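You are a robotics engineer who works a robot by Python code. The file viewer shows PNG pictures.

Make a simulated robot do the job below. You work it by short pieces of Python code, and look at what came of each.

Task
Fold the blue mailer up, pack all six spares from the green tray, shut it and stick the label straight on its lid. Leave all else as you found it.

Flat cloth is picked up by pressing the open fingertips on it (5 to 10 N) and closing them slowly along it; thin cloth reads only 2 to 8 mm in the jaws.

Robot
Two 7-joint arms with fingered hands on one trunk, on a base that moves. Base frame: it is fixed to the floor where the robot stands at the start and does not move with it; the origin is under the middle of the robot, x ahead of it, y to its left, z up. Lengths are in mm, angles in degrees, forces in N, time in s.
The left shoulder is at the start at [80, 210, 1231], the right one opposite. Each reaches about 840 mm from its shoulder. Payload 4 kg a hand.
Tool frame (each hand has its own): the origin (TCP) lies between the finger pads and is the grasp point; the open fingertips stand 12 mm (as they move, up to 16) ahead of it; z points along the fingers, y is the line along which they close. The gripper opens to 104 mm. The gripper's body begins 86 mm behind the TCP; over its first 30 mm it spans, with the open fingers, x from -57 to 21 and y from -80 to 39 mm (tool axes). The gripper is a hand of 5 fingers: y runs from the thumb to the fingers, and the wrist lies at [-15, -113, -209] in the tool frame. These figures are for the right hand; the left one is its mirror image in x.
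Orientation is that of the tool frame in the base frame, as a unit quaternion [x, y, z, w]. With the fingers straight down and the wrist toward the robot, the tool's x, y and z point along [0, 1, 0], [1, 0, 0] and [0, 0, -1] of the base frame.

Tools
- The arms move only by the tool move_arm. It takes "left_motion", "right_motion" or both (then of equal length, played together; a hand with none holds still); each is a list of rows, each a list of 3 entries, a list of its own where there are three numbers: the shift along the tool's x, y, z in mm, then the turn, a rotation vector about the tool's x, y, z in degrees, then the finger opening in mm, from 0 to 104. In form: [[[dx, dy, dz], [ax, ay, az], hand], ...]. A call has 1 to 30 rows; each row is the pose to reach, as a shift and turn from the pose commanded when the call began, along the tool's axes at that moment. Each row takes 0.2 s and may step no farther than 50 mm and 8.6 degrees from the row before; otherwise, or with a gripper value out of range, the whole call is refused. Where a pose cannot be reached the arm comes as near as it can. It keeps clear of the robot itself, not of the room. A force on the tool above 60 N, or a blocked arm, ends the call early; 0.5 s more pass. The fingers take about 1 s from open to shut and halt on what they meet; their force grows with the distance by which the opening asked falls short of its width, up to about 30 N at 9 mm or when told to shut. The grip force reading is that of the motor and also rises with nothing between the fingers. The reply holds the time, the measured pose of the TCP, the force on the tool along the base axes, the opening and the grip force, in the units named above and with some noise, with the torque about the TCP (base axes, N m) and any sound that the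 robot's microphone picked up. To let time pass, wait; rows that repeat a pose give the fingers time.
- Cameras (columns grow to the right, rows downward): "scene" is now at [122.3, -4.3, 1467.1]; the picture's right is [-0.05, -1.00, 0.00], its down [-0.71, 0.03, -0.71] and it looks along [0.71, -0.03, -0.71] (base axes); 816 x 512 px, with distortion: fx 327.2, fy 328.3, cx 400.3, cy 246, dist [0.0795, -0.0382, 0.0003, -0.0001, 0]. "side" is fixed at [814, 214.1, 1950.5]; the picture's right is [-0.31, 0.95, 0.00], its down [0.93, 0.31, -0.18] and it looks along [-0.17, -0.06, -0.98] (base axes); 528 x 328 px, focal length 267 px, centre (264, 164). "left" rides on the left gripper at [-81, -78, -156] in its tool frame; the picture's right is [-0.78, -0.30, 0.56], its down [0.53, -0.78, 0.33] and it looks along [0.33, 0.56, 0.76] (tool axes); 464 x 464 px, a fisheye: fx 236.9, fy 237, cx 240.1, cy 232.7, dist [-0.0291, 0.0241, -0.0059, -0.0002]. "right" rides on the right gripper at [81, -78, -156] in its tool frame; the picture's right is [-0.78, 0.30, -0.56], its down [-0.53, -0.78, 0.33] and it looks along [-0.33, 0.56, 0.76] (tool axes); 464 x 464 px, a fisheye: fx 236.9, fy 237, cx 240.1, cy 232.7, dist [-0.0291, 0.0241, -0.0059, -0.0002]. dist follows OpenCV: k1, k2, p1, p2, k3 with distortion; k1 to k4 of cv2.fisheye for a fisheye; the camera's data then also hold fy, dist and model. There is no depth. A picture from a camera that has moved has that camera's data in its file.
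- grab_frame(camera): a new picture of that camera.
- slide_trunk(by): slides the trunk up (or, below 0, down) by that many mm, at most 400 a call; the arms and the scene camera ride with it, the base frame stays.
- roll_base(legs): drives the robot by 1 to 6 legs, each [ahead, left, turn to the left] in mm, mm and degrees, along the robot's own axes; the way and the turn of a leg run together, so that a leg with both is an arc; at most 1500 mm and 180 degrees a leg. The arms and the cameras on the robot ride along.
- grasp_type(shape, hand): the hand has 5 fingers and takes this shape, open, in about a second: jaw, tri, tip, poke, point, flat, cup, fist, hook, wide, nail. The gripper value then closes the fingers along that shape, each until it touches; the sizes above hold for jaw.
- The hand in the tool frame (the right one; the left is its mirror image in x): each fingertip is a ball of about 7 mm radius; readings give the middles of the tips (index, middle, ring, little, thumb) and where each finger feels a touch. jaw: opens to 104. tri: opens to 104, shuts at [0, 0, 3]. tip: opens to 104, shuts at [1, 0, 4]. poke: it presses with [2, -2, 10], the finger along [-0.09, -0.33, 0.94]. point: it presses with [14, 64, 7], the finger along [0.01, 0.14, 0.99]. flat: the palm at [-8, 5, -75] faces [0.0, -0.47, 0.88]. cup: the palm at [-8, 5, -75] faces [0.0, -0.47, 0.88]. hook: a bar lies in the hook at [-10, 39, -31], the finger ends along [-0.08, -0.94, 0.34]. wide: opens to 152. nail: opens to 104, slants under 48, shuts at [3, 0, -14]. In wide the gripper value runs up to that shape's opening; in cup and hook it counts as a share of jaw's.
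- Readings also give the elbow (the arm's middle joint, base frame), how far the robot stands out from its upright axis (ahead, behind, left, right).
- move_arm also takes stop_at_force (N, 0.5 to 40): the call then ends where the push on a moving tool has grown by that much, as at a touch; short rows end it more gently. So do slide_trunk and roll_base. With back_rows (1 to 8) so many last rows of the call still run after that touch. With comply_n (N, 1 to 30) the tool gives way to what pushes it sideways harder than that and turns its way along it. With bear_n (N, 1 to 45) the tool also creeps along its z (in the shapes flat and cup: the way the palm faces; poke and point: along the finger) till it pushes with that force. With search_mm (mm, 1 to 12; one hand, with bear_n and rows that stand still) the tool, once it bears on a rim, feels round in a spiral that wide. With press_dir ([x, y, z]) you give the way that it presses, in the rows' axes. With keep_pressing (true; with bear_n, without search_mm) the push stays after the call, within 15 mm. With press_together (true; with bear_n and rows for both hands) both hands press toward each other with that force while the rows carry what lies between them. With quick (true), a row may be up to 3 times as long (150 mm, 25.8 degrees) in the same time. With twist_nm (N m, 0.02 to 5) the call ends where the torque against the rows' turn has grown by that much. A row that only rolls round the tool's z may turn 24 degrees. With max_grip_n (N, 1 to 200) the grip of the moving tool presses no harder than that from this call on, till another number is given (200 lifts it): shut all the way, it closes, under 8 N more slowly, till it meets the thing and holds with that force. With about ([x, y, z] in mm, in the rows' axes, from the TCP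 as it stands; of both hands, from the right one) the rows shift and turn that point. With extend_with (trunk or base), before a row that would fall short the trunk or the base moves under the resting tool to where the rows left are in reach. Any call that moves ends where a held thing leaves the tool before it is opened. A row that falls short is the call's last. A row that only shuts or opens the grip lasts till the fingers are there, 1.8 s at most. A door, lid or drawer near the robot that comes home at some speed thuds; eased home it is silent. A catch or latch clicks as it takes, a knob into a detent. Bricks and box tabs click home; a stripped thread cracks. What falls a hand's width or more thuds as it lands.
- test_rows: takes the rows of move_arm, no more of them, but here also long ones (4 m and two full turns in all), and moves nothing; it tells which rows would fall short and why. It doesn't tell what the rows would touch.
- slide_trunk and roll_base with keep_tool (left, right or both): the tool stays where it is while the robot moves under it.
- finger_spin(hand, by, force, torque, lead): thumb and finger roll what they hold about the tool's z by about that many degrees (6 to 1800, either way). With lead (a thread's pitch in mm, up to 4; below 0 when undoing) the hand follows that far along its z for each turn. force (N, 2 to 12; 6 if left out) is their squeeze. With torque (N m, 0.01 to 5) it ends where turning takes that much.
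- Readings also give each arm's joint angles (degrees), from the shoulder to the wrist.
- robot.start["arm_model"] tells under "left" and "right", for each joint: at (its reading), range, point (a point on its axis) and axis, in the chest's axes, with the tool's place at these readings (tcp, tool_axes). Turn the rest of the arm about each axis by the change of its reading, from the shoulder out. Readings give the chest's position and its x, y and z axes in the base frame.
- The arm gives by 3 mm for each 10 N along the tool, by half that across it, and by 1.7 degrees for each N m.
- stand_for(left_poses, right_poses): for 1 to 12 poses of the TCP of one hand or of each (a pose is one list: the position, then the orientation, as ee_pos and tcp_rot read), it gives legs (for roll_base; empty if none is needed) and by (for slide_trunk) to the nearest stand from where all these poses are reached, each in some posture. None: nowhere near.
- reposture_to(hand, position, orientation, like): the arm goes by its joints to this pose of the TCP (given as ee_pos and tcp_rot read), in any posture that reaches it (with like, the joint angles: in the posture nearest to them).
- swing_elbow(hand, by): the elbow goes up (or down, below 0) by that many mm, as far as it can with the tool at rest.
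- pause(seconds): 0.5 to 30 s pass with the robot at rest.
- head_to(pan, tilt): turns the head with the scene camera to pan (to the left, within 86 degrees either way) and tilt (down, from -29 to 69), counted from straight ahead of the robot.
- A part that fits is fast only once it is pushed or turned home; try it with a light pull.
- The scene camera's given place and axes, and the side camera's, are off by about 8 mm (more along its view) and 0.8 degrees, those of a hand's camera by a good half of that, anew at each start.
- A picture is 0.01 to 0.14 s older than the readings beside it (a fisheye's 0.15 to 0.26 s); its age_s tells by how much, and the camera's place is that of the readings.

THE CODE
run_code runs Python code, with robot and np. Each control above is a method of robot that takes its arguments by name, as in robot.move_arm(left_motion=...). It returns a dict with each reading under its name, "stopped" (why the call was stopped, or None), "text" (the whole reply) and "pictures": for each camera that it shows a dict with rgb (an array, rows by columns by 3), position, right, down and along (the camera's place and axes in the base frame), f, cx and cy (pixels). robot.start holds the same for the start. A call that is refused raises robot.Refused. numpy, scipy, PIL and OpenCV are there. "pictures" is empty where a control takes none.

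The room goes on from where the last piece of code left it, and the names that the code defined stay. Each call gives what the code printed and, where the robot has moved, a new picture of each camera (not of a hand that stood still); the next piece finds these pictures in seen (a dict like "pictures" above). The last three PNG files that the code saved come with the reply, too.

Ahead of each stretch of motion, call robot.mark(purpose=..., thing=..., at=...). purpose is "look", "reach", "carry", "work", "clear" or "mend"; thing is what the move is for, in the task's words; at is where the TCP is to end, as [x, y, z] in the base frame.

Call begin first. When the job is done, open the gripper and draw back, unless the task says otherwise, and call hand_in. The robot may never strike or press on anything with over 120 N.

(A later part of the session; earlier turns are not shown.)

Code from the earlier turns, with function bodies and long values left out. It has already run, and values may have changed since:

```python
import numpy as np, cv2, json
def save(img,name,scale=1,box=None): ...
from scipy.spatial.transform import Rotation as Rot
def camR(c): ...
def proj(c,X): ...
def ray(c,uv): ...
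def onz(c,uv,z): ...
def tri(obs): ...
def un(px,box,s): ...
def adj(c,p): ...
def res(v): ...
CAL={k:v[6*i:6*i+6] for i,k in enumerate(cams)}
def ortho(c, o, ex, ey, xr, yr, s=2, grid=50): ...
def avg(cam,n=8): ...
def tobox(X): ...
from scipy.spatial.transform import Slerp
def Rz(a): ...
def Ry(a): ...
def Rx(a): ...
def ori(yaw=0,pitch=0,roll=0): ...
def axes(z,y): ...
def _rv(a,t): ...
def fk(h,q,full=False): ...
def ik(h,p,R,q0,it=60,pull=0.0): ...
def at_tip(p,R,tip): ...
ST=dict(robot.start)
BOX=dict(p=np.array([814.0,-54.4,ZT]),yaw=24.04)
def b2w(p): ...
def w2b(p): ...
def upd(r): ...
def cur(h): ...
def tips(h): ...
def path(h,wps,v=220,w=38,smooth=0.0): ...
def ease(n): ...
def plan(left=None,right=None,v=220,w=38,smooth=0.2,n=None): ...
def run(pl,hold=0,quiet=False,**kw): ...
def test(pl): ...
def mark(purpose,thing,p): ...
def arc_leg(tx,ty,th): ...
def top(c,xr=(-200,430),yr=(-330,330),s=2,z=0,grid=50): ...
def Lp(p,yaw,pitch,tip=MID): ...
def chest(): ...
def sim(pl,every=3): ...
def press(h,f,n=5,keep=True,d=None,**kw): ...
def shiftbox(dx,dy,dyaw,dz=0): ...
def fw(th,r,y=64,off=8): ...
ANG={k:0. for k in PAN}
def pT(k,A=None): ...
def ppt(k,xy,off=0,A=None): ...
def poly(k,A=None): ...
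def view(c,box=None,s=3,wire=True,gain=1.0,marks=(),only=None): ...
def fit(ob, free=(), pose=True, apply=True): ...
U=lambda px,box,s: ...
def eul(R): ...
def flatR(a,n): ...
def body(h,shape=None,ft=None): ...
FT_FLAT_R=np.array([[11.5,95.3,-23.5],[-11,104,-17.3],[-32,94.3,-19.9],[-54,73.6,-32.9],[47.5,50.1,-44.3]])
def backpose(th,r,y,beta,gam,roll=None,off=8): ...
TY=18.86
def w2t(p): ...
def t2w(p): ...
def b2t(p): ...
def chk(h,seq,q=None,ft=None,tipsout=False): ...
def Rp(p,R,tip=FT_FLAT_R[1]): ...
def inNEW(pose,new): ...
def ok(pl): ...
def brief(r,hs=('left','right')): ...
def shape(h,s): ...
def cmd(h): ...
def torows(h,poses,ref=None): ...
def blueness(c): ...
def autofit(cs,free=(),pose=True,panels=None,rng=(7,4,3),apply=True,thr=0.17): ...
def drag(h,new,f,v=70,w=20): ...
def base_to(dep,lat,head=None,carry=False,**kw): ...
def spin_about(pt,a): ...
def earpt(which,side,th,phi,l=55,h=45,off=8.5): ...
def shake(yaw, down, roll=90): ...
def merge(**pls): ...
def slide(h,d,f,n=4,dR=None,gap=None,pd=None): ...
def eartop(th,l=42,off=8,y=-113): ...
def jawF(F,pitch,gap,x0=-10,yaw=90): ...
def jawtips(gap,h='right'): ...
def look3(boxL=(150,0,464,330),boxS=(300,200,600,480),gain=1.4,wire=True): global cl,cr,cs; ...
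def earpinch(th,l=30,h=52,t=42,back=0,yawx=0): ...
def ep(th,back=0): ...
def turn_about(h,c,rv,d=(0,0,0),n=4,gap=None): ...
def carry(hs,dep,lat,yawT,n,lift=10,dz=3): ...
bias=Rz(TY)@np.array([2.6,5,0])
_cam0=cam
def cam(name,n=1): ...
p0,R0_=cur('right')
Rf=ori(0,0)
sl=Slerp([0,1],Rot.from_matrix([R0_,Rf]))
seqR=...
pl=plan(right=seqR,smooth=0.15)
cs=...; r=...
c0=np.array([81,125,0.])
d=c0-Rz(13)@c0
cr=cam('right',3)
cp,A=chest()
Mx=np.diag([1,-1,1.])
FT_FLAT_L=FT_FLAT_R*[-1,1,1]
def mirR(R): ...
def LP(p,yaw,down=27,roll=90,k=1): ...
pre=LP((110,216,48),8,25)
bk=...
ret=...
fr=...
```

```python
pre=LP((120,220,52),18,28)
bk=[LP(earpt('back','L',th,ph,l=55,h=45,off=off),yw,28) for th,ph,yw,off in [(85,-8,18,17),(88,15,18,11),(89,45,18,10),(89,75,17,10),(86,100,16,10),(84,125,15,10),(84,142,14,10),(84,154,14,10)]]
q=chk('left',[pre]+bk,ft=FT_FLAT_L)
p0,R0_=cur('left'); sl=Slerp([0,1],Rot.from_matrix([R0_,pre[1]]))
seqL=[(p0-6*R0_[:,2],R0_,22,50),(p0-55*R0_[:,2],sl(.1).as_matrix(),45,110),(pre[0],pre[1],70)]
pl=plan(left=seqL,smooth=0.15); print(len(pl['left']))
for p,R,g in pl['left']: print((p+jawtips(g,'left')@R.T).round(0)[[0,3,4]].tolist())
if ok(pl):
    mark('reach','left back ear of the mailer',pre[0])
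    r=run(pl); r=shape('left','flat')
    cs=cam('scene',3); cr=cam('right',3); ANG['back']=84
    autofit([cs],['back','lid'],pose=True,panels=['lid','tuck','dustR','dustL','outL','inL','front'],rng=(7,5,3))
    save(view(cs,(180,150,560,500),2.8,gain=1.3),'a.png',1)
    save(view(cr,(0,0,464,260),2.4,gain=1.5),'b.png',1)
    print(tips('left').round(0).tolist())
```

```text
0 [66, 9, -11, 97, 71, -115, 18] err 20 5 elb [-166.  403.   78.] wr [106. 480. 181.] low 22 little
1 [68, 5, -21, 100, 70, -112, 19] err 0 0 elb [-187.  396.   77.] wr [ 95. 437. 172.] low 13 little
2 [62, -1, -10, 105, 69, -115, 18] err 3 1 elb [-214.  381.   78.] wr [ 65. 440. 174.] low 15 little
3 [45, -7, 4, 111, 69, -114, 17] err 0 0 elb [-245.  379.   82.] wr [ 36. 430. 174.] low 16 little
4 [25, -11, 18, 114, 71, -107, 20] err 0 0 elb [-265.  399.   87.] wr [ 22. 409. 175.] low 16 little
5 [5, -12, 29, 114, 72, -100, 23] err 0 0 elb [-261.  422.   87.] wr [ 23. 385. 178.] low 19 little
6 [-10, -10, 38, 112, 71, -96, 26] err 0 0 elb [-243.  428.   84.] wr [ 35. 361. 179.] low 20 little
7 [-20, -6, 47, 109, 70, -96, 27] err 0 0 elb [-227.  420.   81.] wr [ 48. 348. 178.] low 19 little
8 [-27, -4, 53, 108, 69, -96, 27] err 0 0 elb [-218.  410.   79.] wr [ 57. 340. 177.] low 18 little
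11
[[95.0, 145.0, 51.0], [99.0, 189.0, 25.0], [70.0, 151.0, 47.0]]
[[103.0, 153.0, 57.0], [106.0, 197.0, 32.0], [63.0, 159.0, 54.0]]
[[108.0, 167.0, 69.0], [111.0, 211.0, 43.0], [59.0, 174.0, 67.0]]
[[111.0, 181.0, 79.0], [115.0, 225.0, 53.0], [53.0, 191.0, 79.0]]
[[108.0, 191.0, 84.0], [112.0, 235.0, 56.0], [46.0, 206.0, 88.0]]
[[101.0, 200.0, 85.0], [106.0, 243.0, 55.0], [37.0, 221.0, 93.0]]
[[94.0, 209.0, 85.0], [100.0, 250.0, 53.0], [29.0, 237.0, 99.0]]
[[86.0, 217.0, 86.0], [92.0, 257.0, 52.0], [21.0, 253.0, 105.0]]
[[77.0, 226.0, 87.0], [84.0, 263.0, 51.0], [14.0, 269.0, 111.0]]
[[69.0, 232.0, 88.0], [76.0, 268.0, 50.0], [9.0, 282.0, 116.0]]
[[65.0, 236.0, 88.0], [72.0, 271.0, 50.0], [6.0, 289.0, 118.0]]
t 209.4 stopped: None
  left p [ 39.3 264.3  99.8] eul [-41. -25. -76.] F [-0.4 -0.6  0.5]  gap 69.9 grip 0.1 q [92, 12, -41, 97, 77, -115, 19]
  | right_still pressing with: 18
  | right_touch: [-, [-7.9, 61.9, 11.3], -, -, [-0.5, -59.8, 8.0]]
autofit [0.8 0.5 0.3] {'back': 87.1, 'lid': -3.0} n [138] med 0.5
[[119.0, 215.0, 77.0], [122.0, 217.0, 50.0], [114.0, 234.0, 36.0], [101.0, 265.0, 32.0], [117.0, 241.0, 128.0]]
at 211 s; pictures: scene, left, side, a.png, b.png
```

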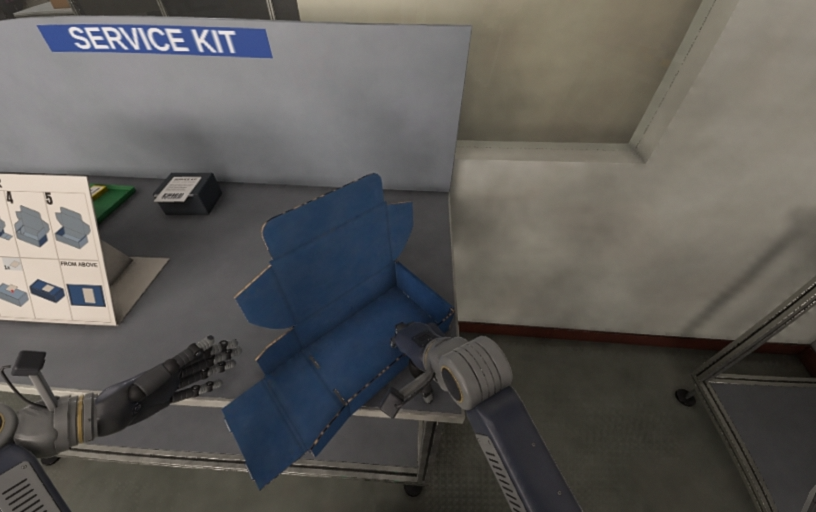

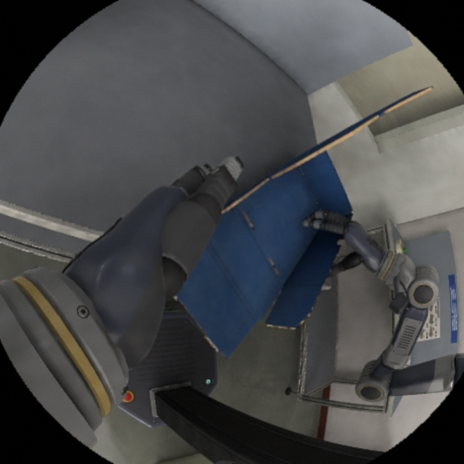

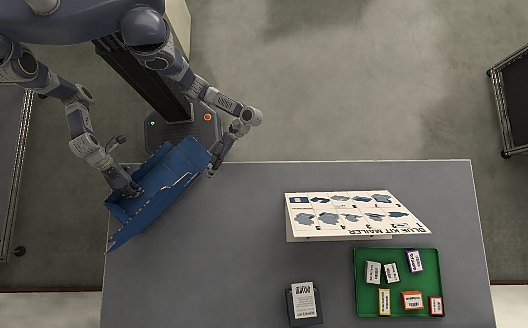

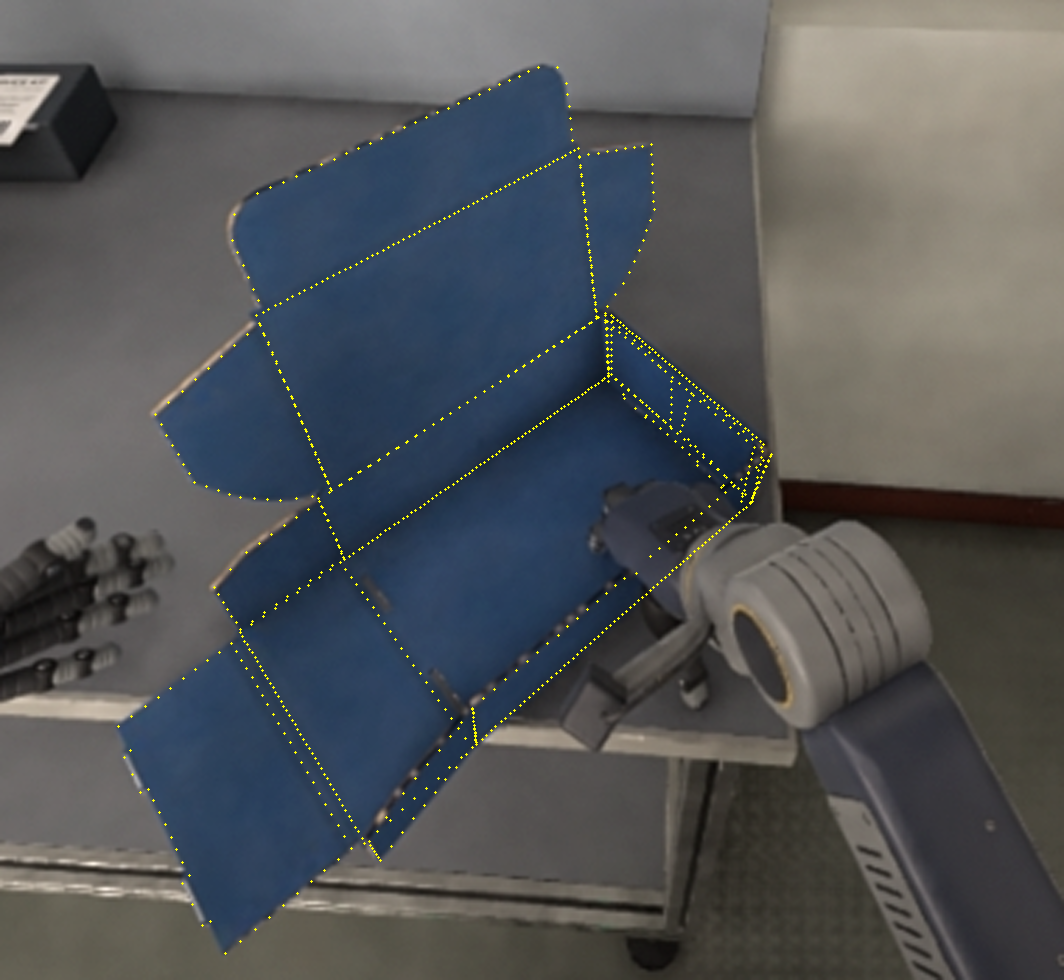

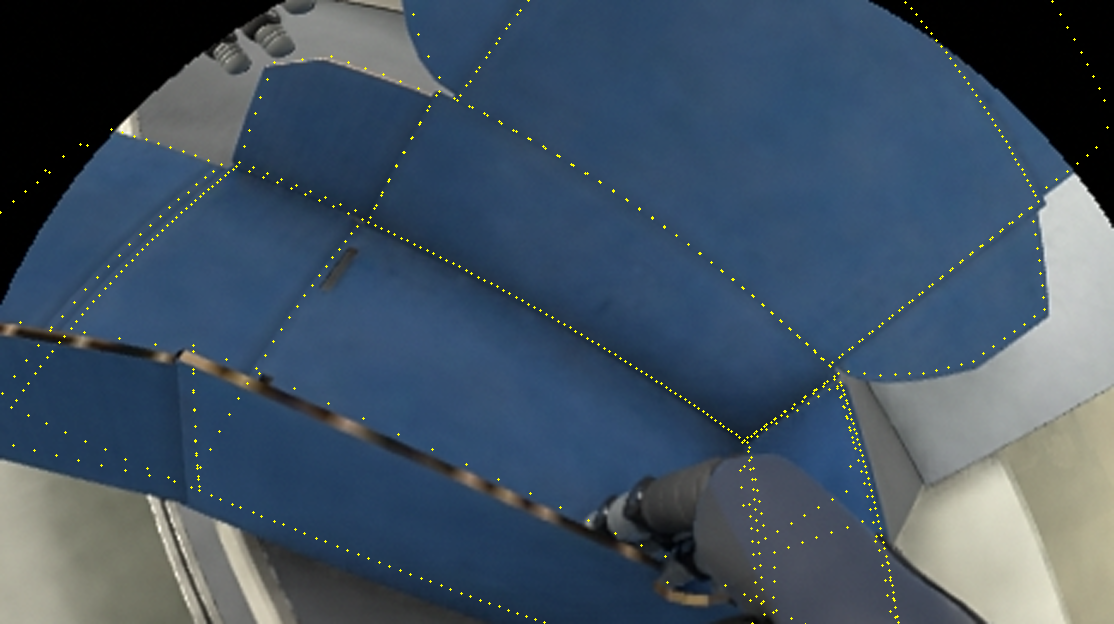

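```python
p,R=cur('right'); Q=Rz(BOX['yaw']).T; F=R.T@Q@np.array(ST['right_force']); M=R.T@Q@np.array(ST['right_moment']); print(F,M)
ff=(-F[2]+(-M[0]/0.060))/2; print('on fingers',ff)
pl=plan(left=[(p,R,None,120) for p,R in bk],smooth=0.1); print(len(pl['left']))
if ff>9 and ok(pl):
    mark('work','left back ear of the mailer',bk[-1][0])
    r=run(pl,hold=1)
    cs=cam('scene',2); cr=cam('right',3); ANG['bearL']=154
    autofit([cs],['back','lid'],pose=True,panels=['lid','tuck','dustR','dustL','outL','inL','front'],rng=(7,5,3))
    save(view(cs,(180,250,460,500),3.5,gain=1.3),'a.png',1)
    save(view(cr,(0,0,364,260),2.8,gain=1.5),'b.png',1)
    print(tips('left').round(0).tolist())
```

```text
[ -0.6  -5.2 -17.9] [-1.1 -0.2  0.1]
on fingers 17.888949461674564
10
TEST left hand would fall short: row 4 (row 4: joint 6 at its end (1 is at the shoulder); short by 15.0 mm and 0.0 degrees; another posture of the arm reaches the last pose; with extend_with the robot looks for a place from which the rows are in reach)
left fingertips at the last pose, as now bent (base frame): [[832.0, -154.0, 926.0], [831.0, -153.0, 900.0], [813.0, -149.0, 885.0], [780.0, -147.0, 879.0], [806.0, -147.0, 972.0]]
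at 213 s; pictures: scene, side
```

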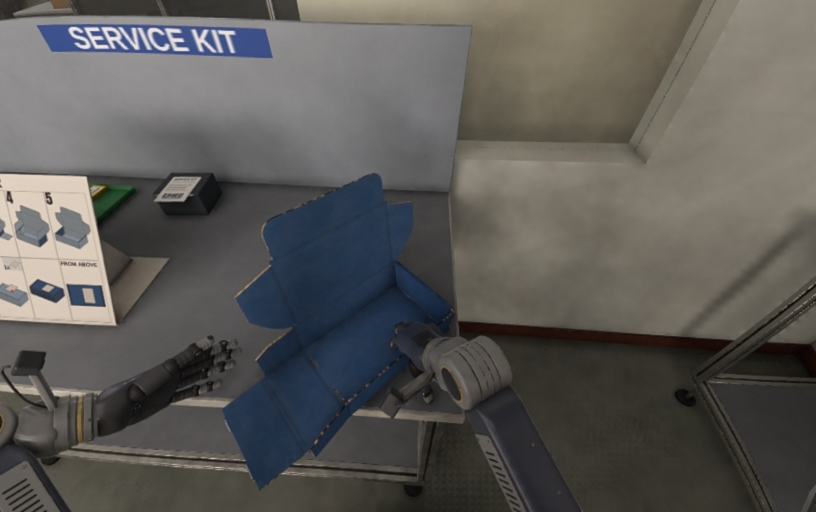

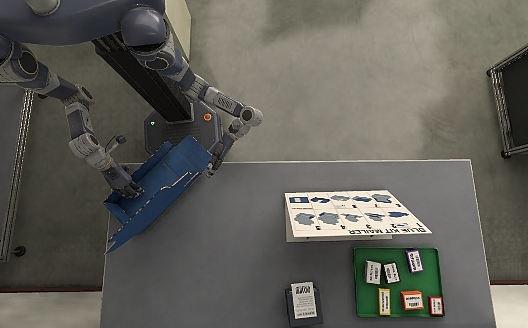

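```python
bk=[LP(earpt('back','L',th,ph,l=55,h=45,off=off),yw,28) for th,ph,yw,off in [(87,-6,21,18),(89,15,26,12),(89,45,28,10),(89,75,26,10),(87,100,22,10),(85,125,18,10),(85,142,15,10),(85,154,14,10)]]
pl=plan(left=[(p,R,None,120) for p,R in bk],smooth=0.1); print(len(pl['left']))
if ok(pl):
    mark('work','left back ear of the mailer',bk[-1][0])
    r=run(pl,hold=1)
    cs=cam('scene',2); cr=cam('right',3); ANG['bearL']=154
    autofit([cs],['back','lid'],pose=True,panels=['lid','tuck','dustR','dustL','outL','inL','front'],rng=(7,5,3))
    save(view(cs,(180,250,460,500),3.5,gain=1.3),'a.png',1)
    save(view(cr,(0,0,364,260),2.8,gain=1.5),'b.png',1)
    print(tips('left').round(0).tolist())
```

```text
10
t 217.6 stopped: None
  left p [-25.9 132.1  94.8] eul [-45. -25. -76.] F [-0.3  0.6  0. ]  gap 96.0 grip 0.2 q [65, -4, -35, 108, 64, -101, 24]
  | left_touch: [-, [6.4, 114.2, -17.7], -, -, -]
  | right_still pressing with: 18
  | right_touch: [-, [-7.6, 61.3, 11.3], -, -, [0.6, -59.2, 9.3]]
autofit [-0.2 -0.   0. ] {'back': 86.7, 'lid': -2.5} n [129] med 0.52
[[56.0, 80.0, 71.0], [56.0, 81.0, 46.0], [52.0, 99.0, 31.0], [40.0, 131.0, 24.0], [51.0, 106.0, 117.0]]
at 218 s; pictures: scene, left, side, a.png, b.png
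```

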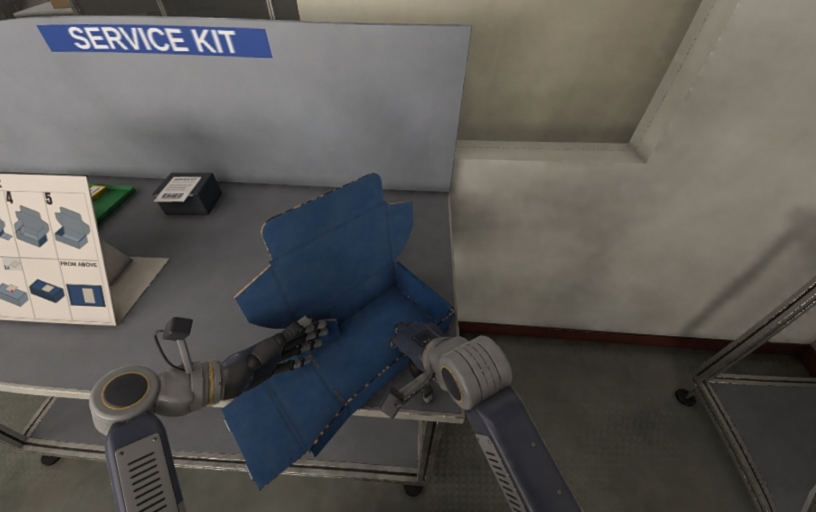

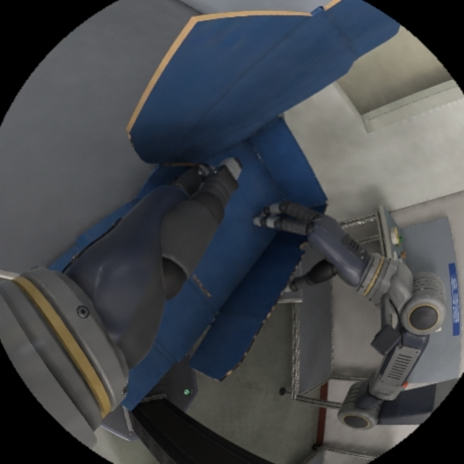

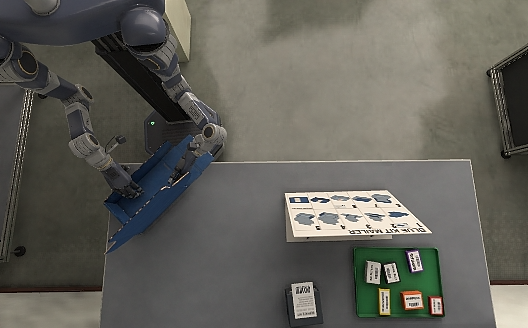

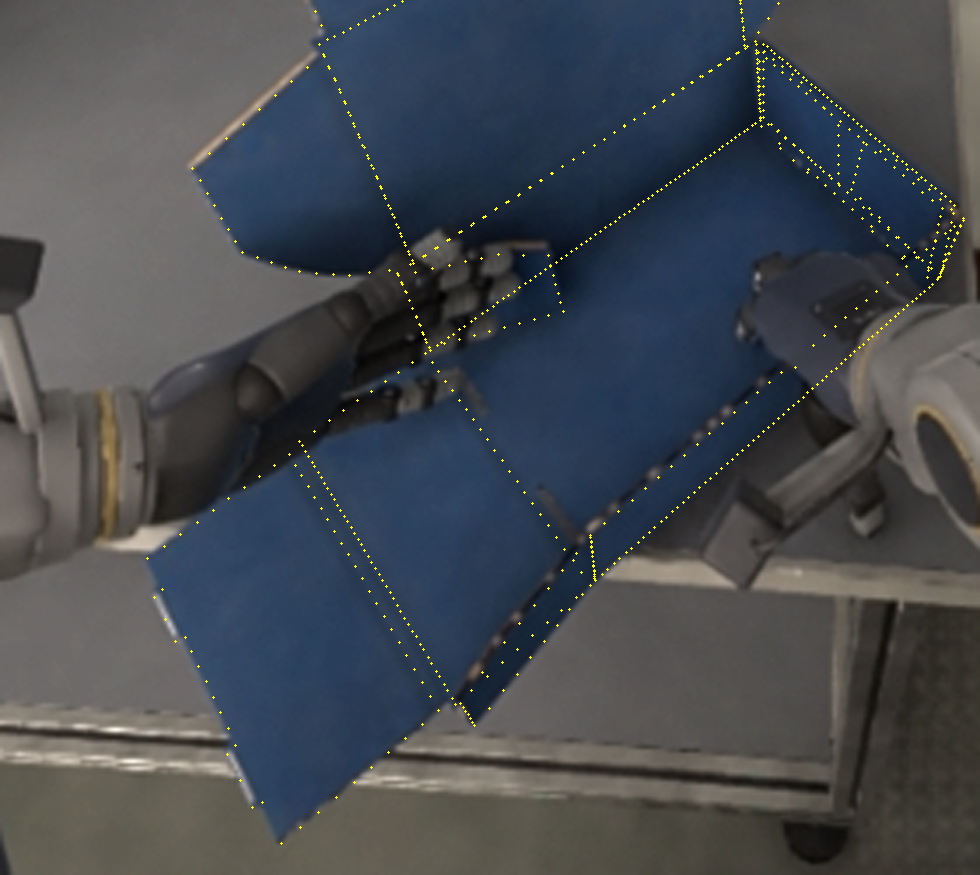

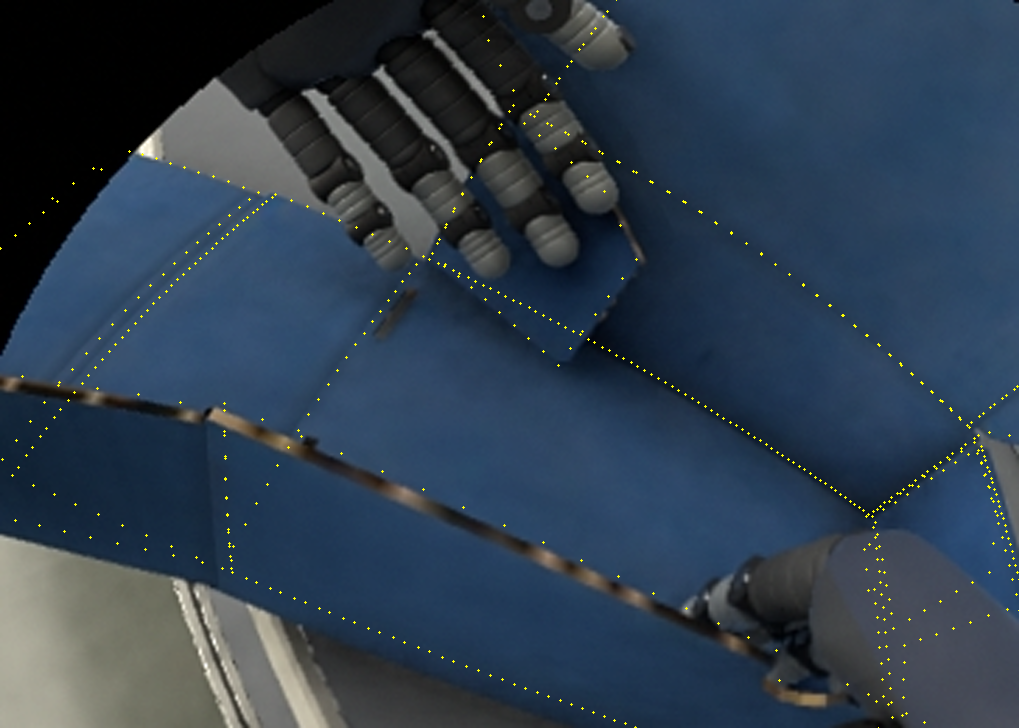

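```python
ret=[LP(earpt('back','L',86,128,h=45,off=14),15,28),LP((16,130,48),15,27),LP((-8,200,48),15,26),LP((-65,224,47),15,25),LP((-122,218,46),15,25),LP((-120,186,45),15,25)]
fr=[LP(earpt('front','L',th,ph,l=55,h=45,off=10),yw,25) for th,ph,yw in [(83,-8,15),(86,15,15),(88,45,14),(88,75,12),(86,100,9),(84,125,6),(84,142,4),(84,154,3)]]
pl=plan(left=[(p,R,None,170) for p,R in ret]+[(p,R,None,120) for p,R in fr],smooth=0.1); print(len(pl['left']))
print([ (p+R@FT_FLAT_L[1]).round(0).tolist() for p,R,g in pl['left']])
if ok(pl):
    mark('work','left front ear of the mailer',fr[-1][0])
    r=run(pl,hold=1)
    cs=cam('scene',2); cr=cam('right',3); ANG['bearL']=90; ANG['fearL']=154
    autofit([cs],['back','lid'],pose=True,panels=['lid','tuck','dustR','dustL','outL','inL','front'],rng=(7,5,3))
    save(view(cs,(180,250,460,500),3.5,gain=1.3),'a.png',1)
    save(view(cr,(0,0,364,260),2.8,gain=1.5),'b.png',1)
    print(tips('left').round(0).tolist())
```

```text
17
[[41.0, 93.0, 47.0], [25.0, 116.0, 48.0], [11.0, 145.0, 48.0], [-0.0, 177.0, 48.0], [-17.0, 203.0, 48.0], [-47.0, 216.0, 47.0], [-79.0, 222.0, 47.0], [-111.0, 218.0, 46.0], [-120.0, 196.0, 45.0], [-104.0, 180.0, 43.0], [-81.0, 179.0, 45.0], [-59.0, 173.0, 46.0], [-41.0, 159.0, 46.0], [-30.0, 136.0, 48.0], [-33.0, 109.0, 50.0], [-44.0, 89.0, 49.0], [-53.0, 80.0, 48.0]]
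t 225.4 stopped: None
  left p [-121.1  147.6   92.7] eul [-56. -22. -78.] F [-0.3  0.4  0.5]  gap 0.2 grip 0.1 q [-14, -19, 30, 115, 77, -91, 19]
  | left_touch: [-, [9.9, 107.0, -14.9], -, -, -]
  | right_still pressing with: 18
  | right_touch: [-, [-7.7, 61.8, 10.8], -, -, -]
autofit [ 0.4  0.3 -0.1] {'back': 86.7, 'lid': -2.6} n [135] med 0.4
[[-51.0, 80.0, 73.0], [-49.0, 80.0, 47.0], [-51.0, 97.0, 32.0], [-52.0, 129.0, 22.0], [-51.0, 109.0, 117.0]]
at 226 s; pictures: scene, left, side, a.png, b.png
```

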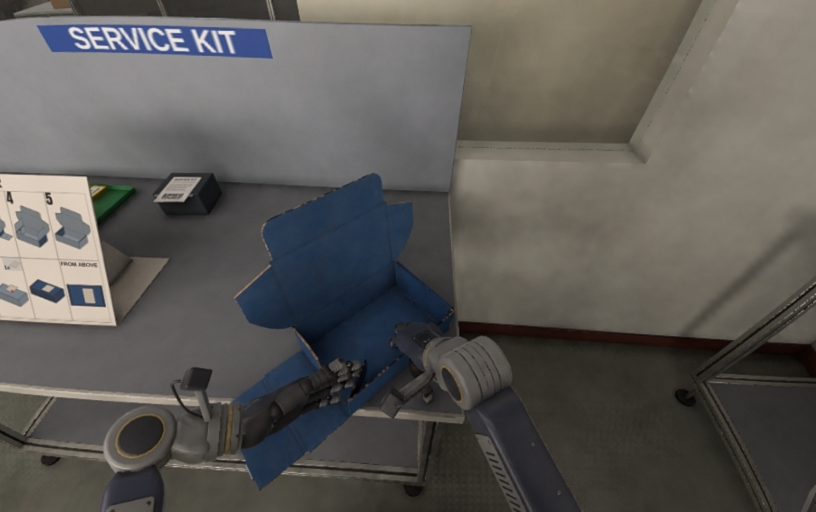

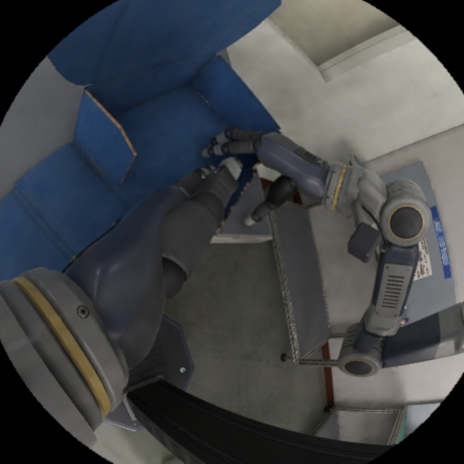

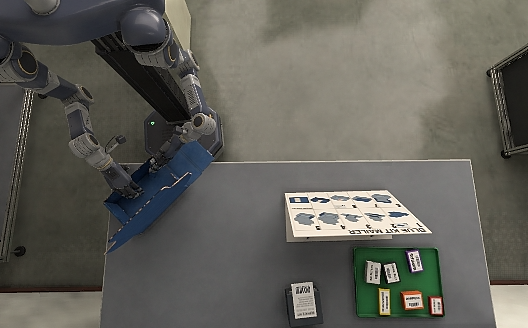

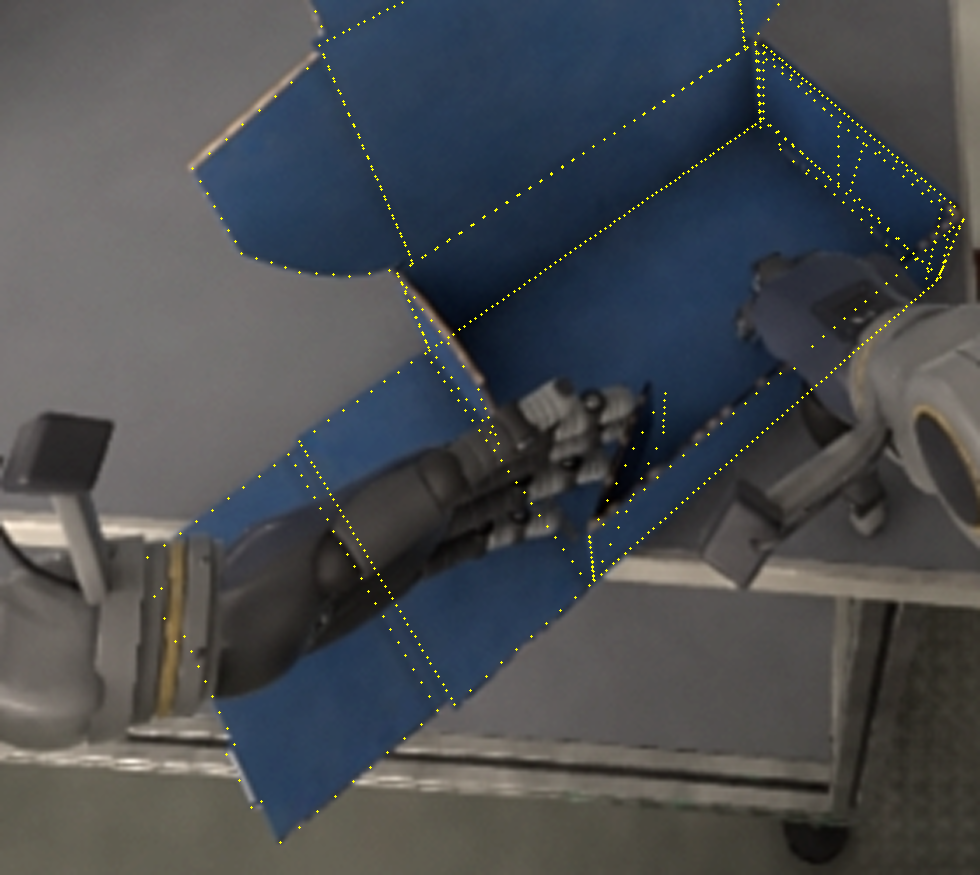

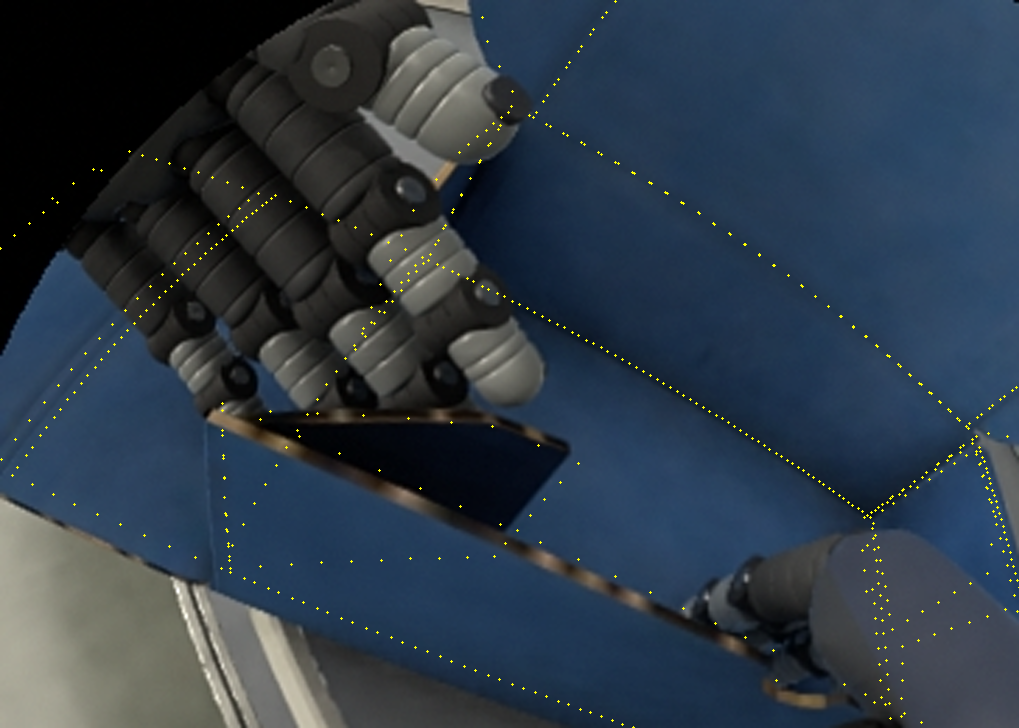

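```python
def jawFL(F,pitch,gap,x0=-12):
    p,R,g=jawF((-F[0],F[1]),pitch,gap,x0); return (Mx@p,mirR(R),g)
WL=[((328,-16),54,75),((300,-26),54,80),((260,-27),54,75),((253,20),54,75),((234,62),55,75),((204,98),55,75),((165,119),54,75),((120,125),51,75),((92,118),46,73)]
SL=[jawFL(*w) for w in WL]
a1=LP(earpt('front','L',84,125,h=45,off=14),5,25); a2=LP((-24,135,52),6,25)
sl=Slerp([0,1],Rot.from_matrix([a2[1],SL[0][1]]))
tr=[(*a1,None,130),(*a2,None,140),((-70,250,105),sl(0.2).as_matrix()),((-30,310,85),sl(0.55).as_matrix()),((-12,352,20),sl(0.87).as_matrix()),SL[0][:2]]
pl=plan(left=tr,smooth=0.2); print(len(pl['left']))
for p,R,g in pl['left']:
    T_=p+FT_FLAT_L@R.T; print(T_[:,1].min().round(0),T_[:,2].min().round(0),end=' | ')
print()
q=chk('left',[(np.array(p,float),R) for p,R,*_ in tr],ft=FT_FLAT_L); q=chk('left',SL+[jawFL((73,84),29,61),jawFL((86,47),7,33),jawFL((111,36),0,13)],q=q,ft=jawtips(70,'left'))
if ok(pl):
    mark('reach','left side wall of the mailer',SL[0][0])
    r=run(pl); r=shape('left','jaw')
    cs=cam('scene',2); cr=cam('right',3); ANG['fearL']=85; ANG['bearL']=92
    autofit([cs],['back','lid'],pose=True,panels=['lid','tuck','dustR','dustL','outL','inL','front'],rng=(7,5,3))
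    save(view(cs,(150,250,460,512),3.3,gain=1.3),'a.png',1)
    save(view(cr,(0,0,364,260),2.8,gain=1.5),'b.png',1)
    print(tips('left').round(0).tolist())
```

```text
17
91.0 24.0 | 111.0 26.0 | 134.0 31.0 | 154.0 41.0 | 171.0 54.0 | 186.0 65.0 | 199.0 73.0 | 212.0 82.0 | 226.0 90.0 | 240.0 96.0 | 253.0 98.0 | 265.0 95.0 | 278.0 91.0 | 290.0 84.0 | 301.0 67.0 | 307.0 38.0 | 310.0 17.0 | 
0 [-23, -21, 43, 114, 82, -92, 19] err 0 0 elb [-257.  487.  103.] wr [ 11. 367. 166.] low 18 little
1 [-37, -32, 55, 114, 92, -85, 17] err 0 0 elb [-244.  544.  128.] wr [ 16. 398. 168.] low 19 little
2 [-35, -38, 63, 114, 101, -86, -5] err 0 0 elb [-259.  566.  147.] wr [ 19. 457. 184.] low 54 little
3 [-28, -38, 69, 104, 111, -91, -48] err 0 0 elb [-281.  554.  146.] wr [ 19. 532. 157.] low 92 little
4 [-27, -36, 69, 84, 118, -99, -96] err 0 0 elb [-279.  544.  139.] wr [  9. 585.  66.] low 10 wrist
5 [-34, -32, 70, 64, 119, -103, -123] err 0 0 elb [-254.  540.  128.] wr [  3. 593. -18.] low -74 wrist
0 [-34, -32, 70, 64, 120, -102, -123] err 0 0 elb [-254.  541.  129.] wr [  3. 593. -18.] low -95 thumb
1 [-33, -30, 67, 64, 117, -100, -124] err 0 0 elb [-254.  528.  121.] wr [  3. 567. -30.] low -107 thumb
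2 [-27, -26, 60, 69, 115, -95, -122] err 0 0 elb [-261.  510.  114.] wr [  3. 525. -29.] low -106 thumb
3 [-21, -29, 56, 81, 116, -93, -114] err 0 0 elb [-279.  513.  121.] wr [  3. 518.  18.] low -59 thumb
4 [-17, -29, 53, 91, 116, -90, -107] err 0 0 elb [-290.  509.  123.] wr [  3. 499.  55.] low -18 thumb
5 [-14, -29, 48, 100, 114, -86, -100] err 0 0 elb [-294.  501.  121.] wr [  3. 469.  91.] low 18 thumb
6 [-12, -26, 43, 106, 109, -79, -94] err 0 0 elb [-291.  493.  116.] wr [  3. 430. 117.] low 40 thumb
7 [-14, -23, 37, 110, 101, -71, -88] err 0 0 elb [-279.  485.  109.] wr [  3. 385. 136.] low 49 thumb
8 [-17, -20, 35, 113, 91, -67, -81] err 0 0 elb [-266.  480.  103.] wr [  3. 354. 153.] low 48 thumb
9 [-26, -13, 37, 118, 64, -70, -60] err 0 0 elb [-235.  458.   90.] wr [  3. 308. 197.] low 37 thumb
10 [-33, 1, 37, 118, 34, -90, -46] err 0 0 elb [-204.  392.   78.] wr [  3. 248. 242.] low 32 thumb
11 [-32, 4, 35, 118, 27, -96, -45] err 0 0 elb [-199.  380.   78.] wr [  3. 238. 249.] low 28 middle
t 231.9 stopped: None
  left p [-12.4 355.4 -48.7] eul [-90.  55.   0.] F [ 0.1 -0.5 -0.4]  gap 0.2 grip 0.1 q [-33, -31, 71, 64, 118, -104, -123]
  | right_still pressing with: 18
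  | right_touch: [-, [-8.2, 62.1, 10.9], -, -, -]
autofit [0.  0.1 0.1] {'back': 87.0, 'lid': -2.9} n [147] med 0.46
[[-18.0, 319.0, 0.0], [-0.0, 315.0, 0.0], [16.0, 318.0, 6.0], [32.0, 338.0, 11.0], [-18.0, 384.0, -95.0]]
at 234 s; pictures: scene, right, left, side, a.png, b.png
```

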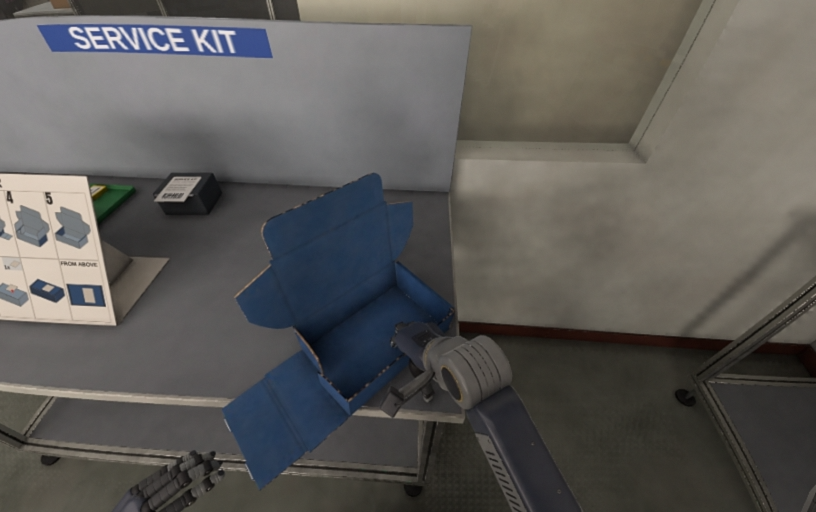

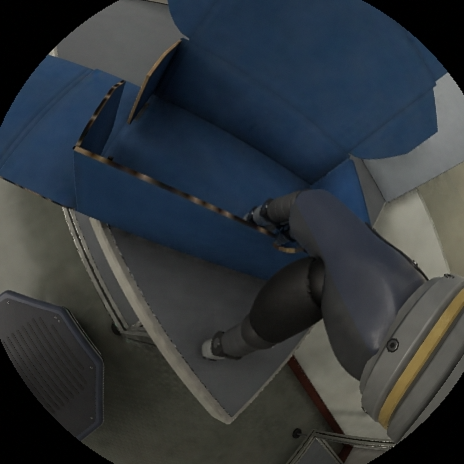

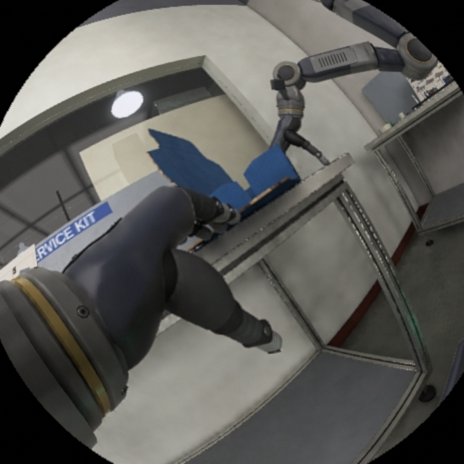

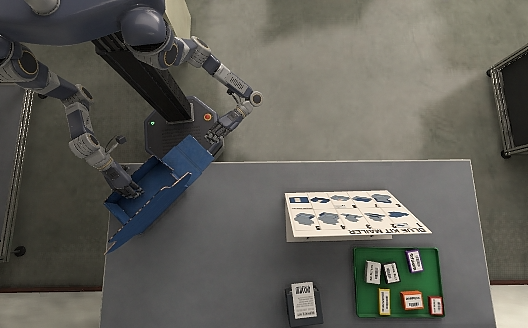

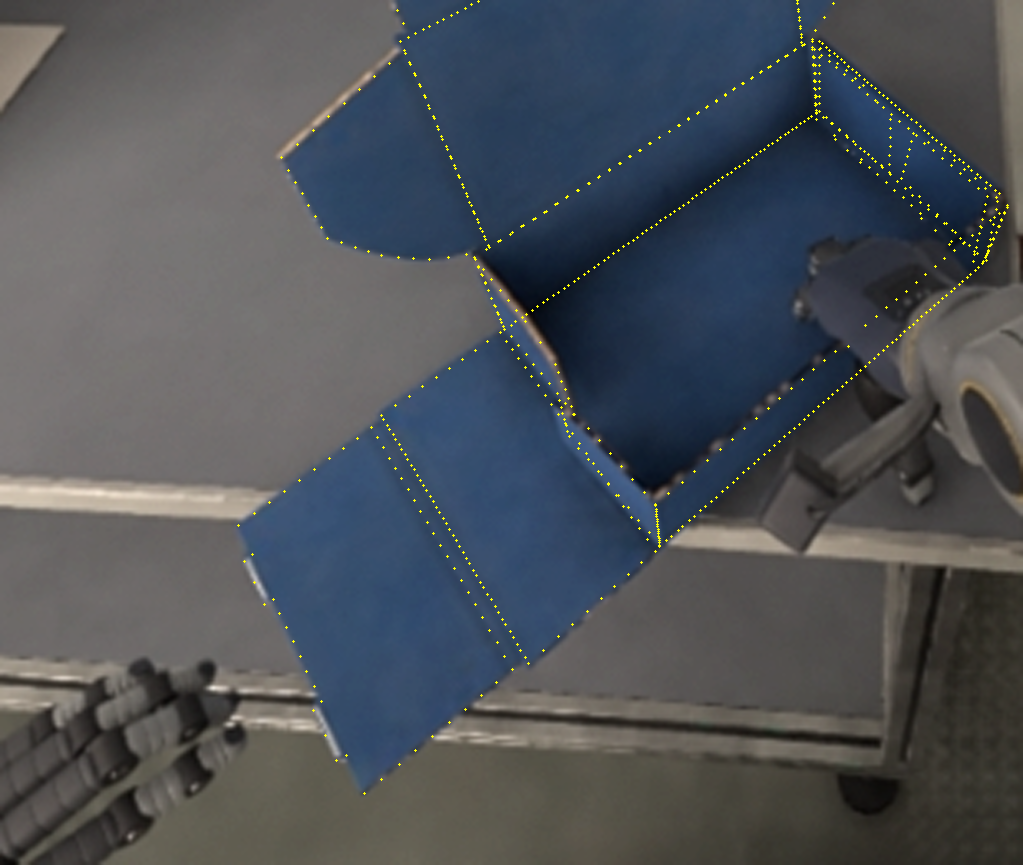

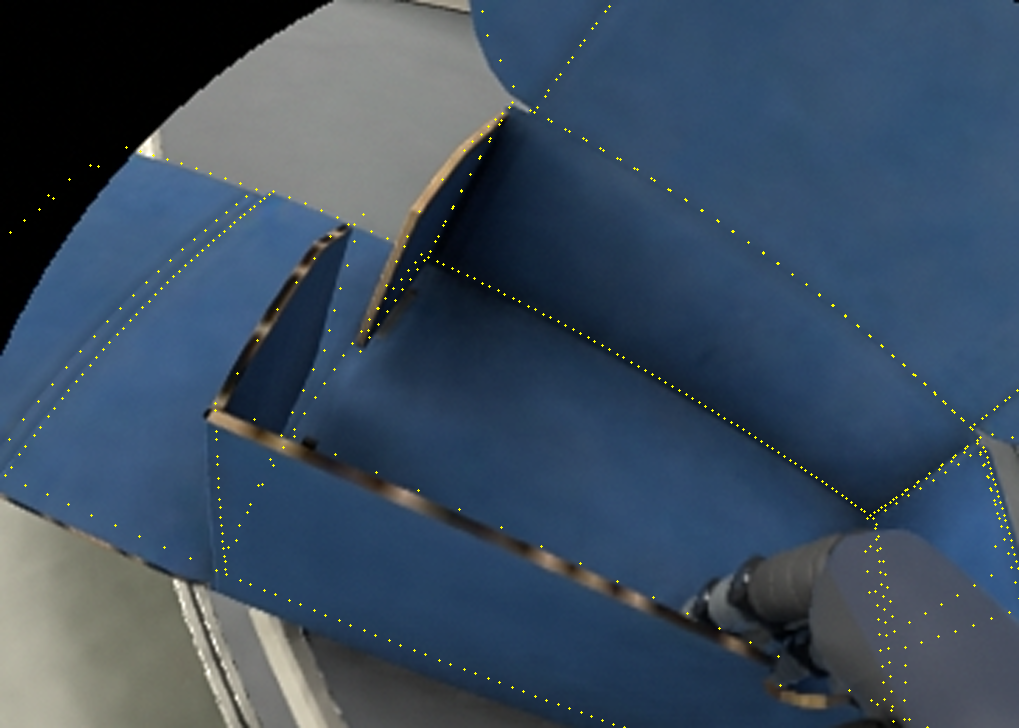

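```python
pl=plan(left=[(p,R,g,130) for p,R,g in SL[1:]],smooth=0.12); print(len(pl['left']))
pl2=[jawFL((80,105),39,69),jawFL((75,84),29,59),jawFL((79,64),17,47),jawFL((88,47),7,33)]
if ok(pl):
    mark('work','left side wall of the mailer',pl2[-1][0])
    r=run(pl,max_grip_n=30)
    if not r.get('stopped'):
        pl=plan(left=[(p,R,g,40) for p,R,g in pl2],smooth=0.1); print(len(pl['left']))
        r=run(pl,stop_at_force=7)
    ANG.update(outL=90,rimL=70,inL=70,fearL=90,bearL=90)
    cs=cam('scene',2); cr=cam('right',3); cl=cam('left',2)
    save(view(cs,(180,250,460,500),3.5,gain=1.3),'a.png',1)
    save(view(cr,(0,0,364,260),2.8,gain=1.8,wire=False),'b.png',1)
    save(view(cl,None,2.2,gain=1.5),'c.png',1)
    print(tips('left').round(0).tolist())
```

```text
14
t 237.3 stopped: None
  left p [-12.1 124.9  89.8] eul [-90.  46.   0.] F [-0.7  2.3  0.5]  gap 73.2 grip 0.0 q [-26, -24, 40, 114, 94, -62, -81]
  | left_touch: [-, [8.5, 41.6, 11.7], -, -, -]
  | right_still pressing with: 18
  | right_touch: [-, [-8.1, 61.9, 11.5], -, -, [0.1, -59.6, 9.1]]
8
t 239.9 stopped: None
  left p [-12.2 112.3  46.5] eul [-90.   7.   0.] F [-0.  -0.2  1.9]  gap 44.4 grip 5.1 q [-40, 0, 44, 119, 35, -90, -46]
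  | left_touch: [[-5.4, 27.1, 7.1], [11.6, 27.6, 7.7], [28.1, 24.8, 4.1], -, [-0.1, -16.2, 2.8]]
  | right_still pressing with: 18
  | right_touch: [-, [-7.5, 62.3, 10.9], -, -, -]
[[-17.0, 81.0, 46.0], [-1.0, 80.0, 48.0], [15.0, 85.0, 50.0], [31.0, 85.0, 63.0], [-13.0, 136.0, 41.0]]
at 241 s; pictures: scene, left, side, a.png, b.png, c.png
```

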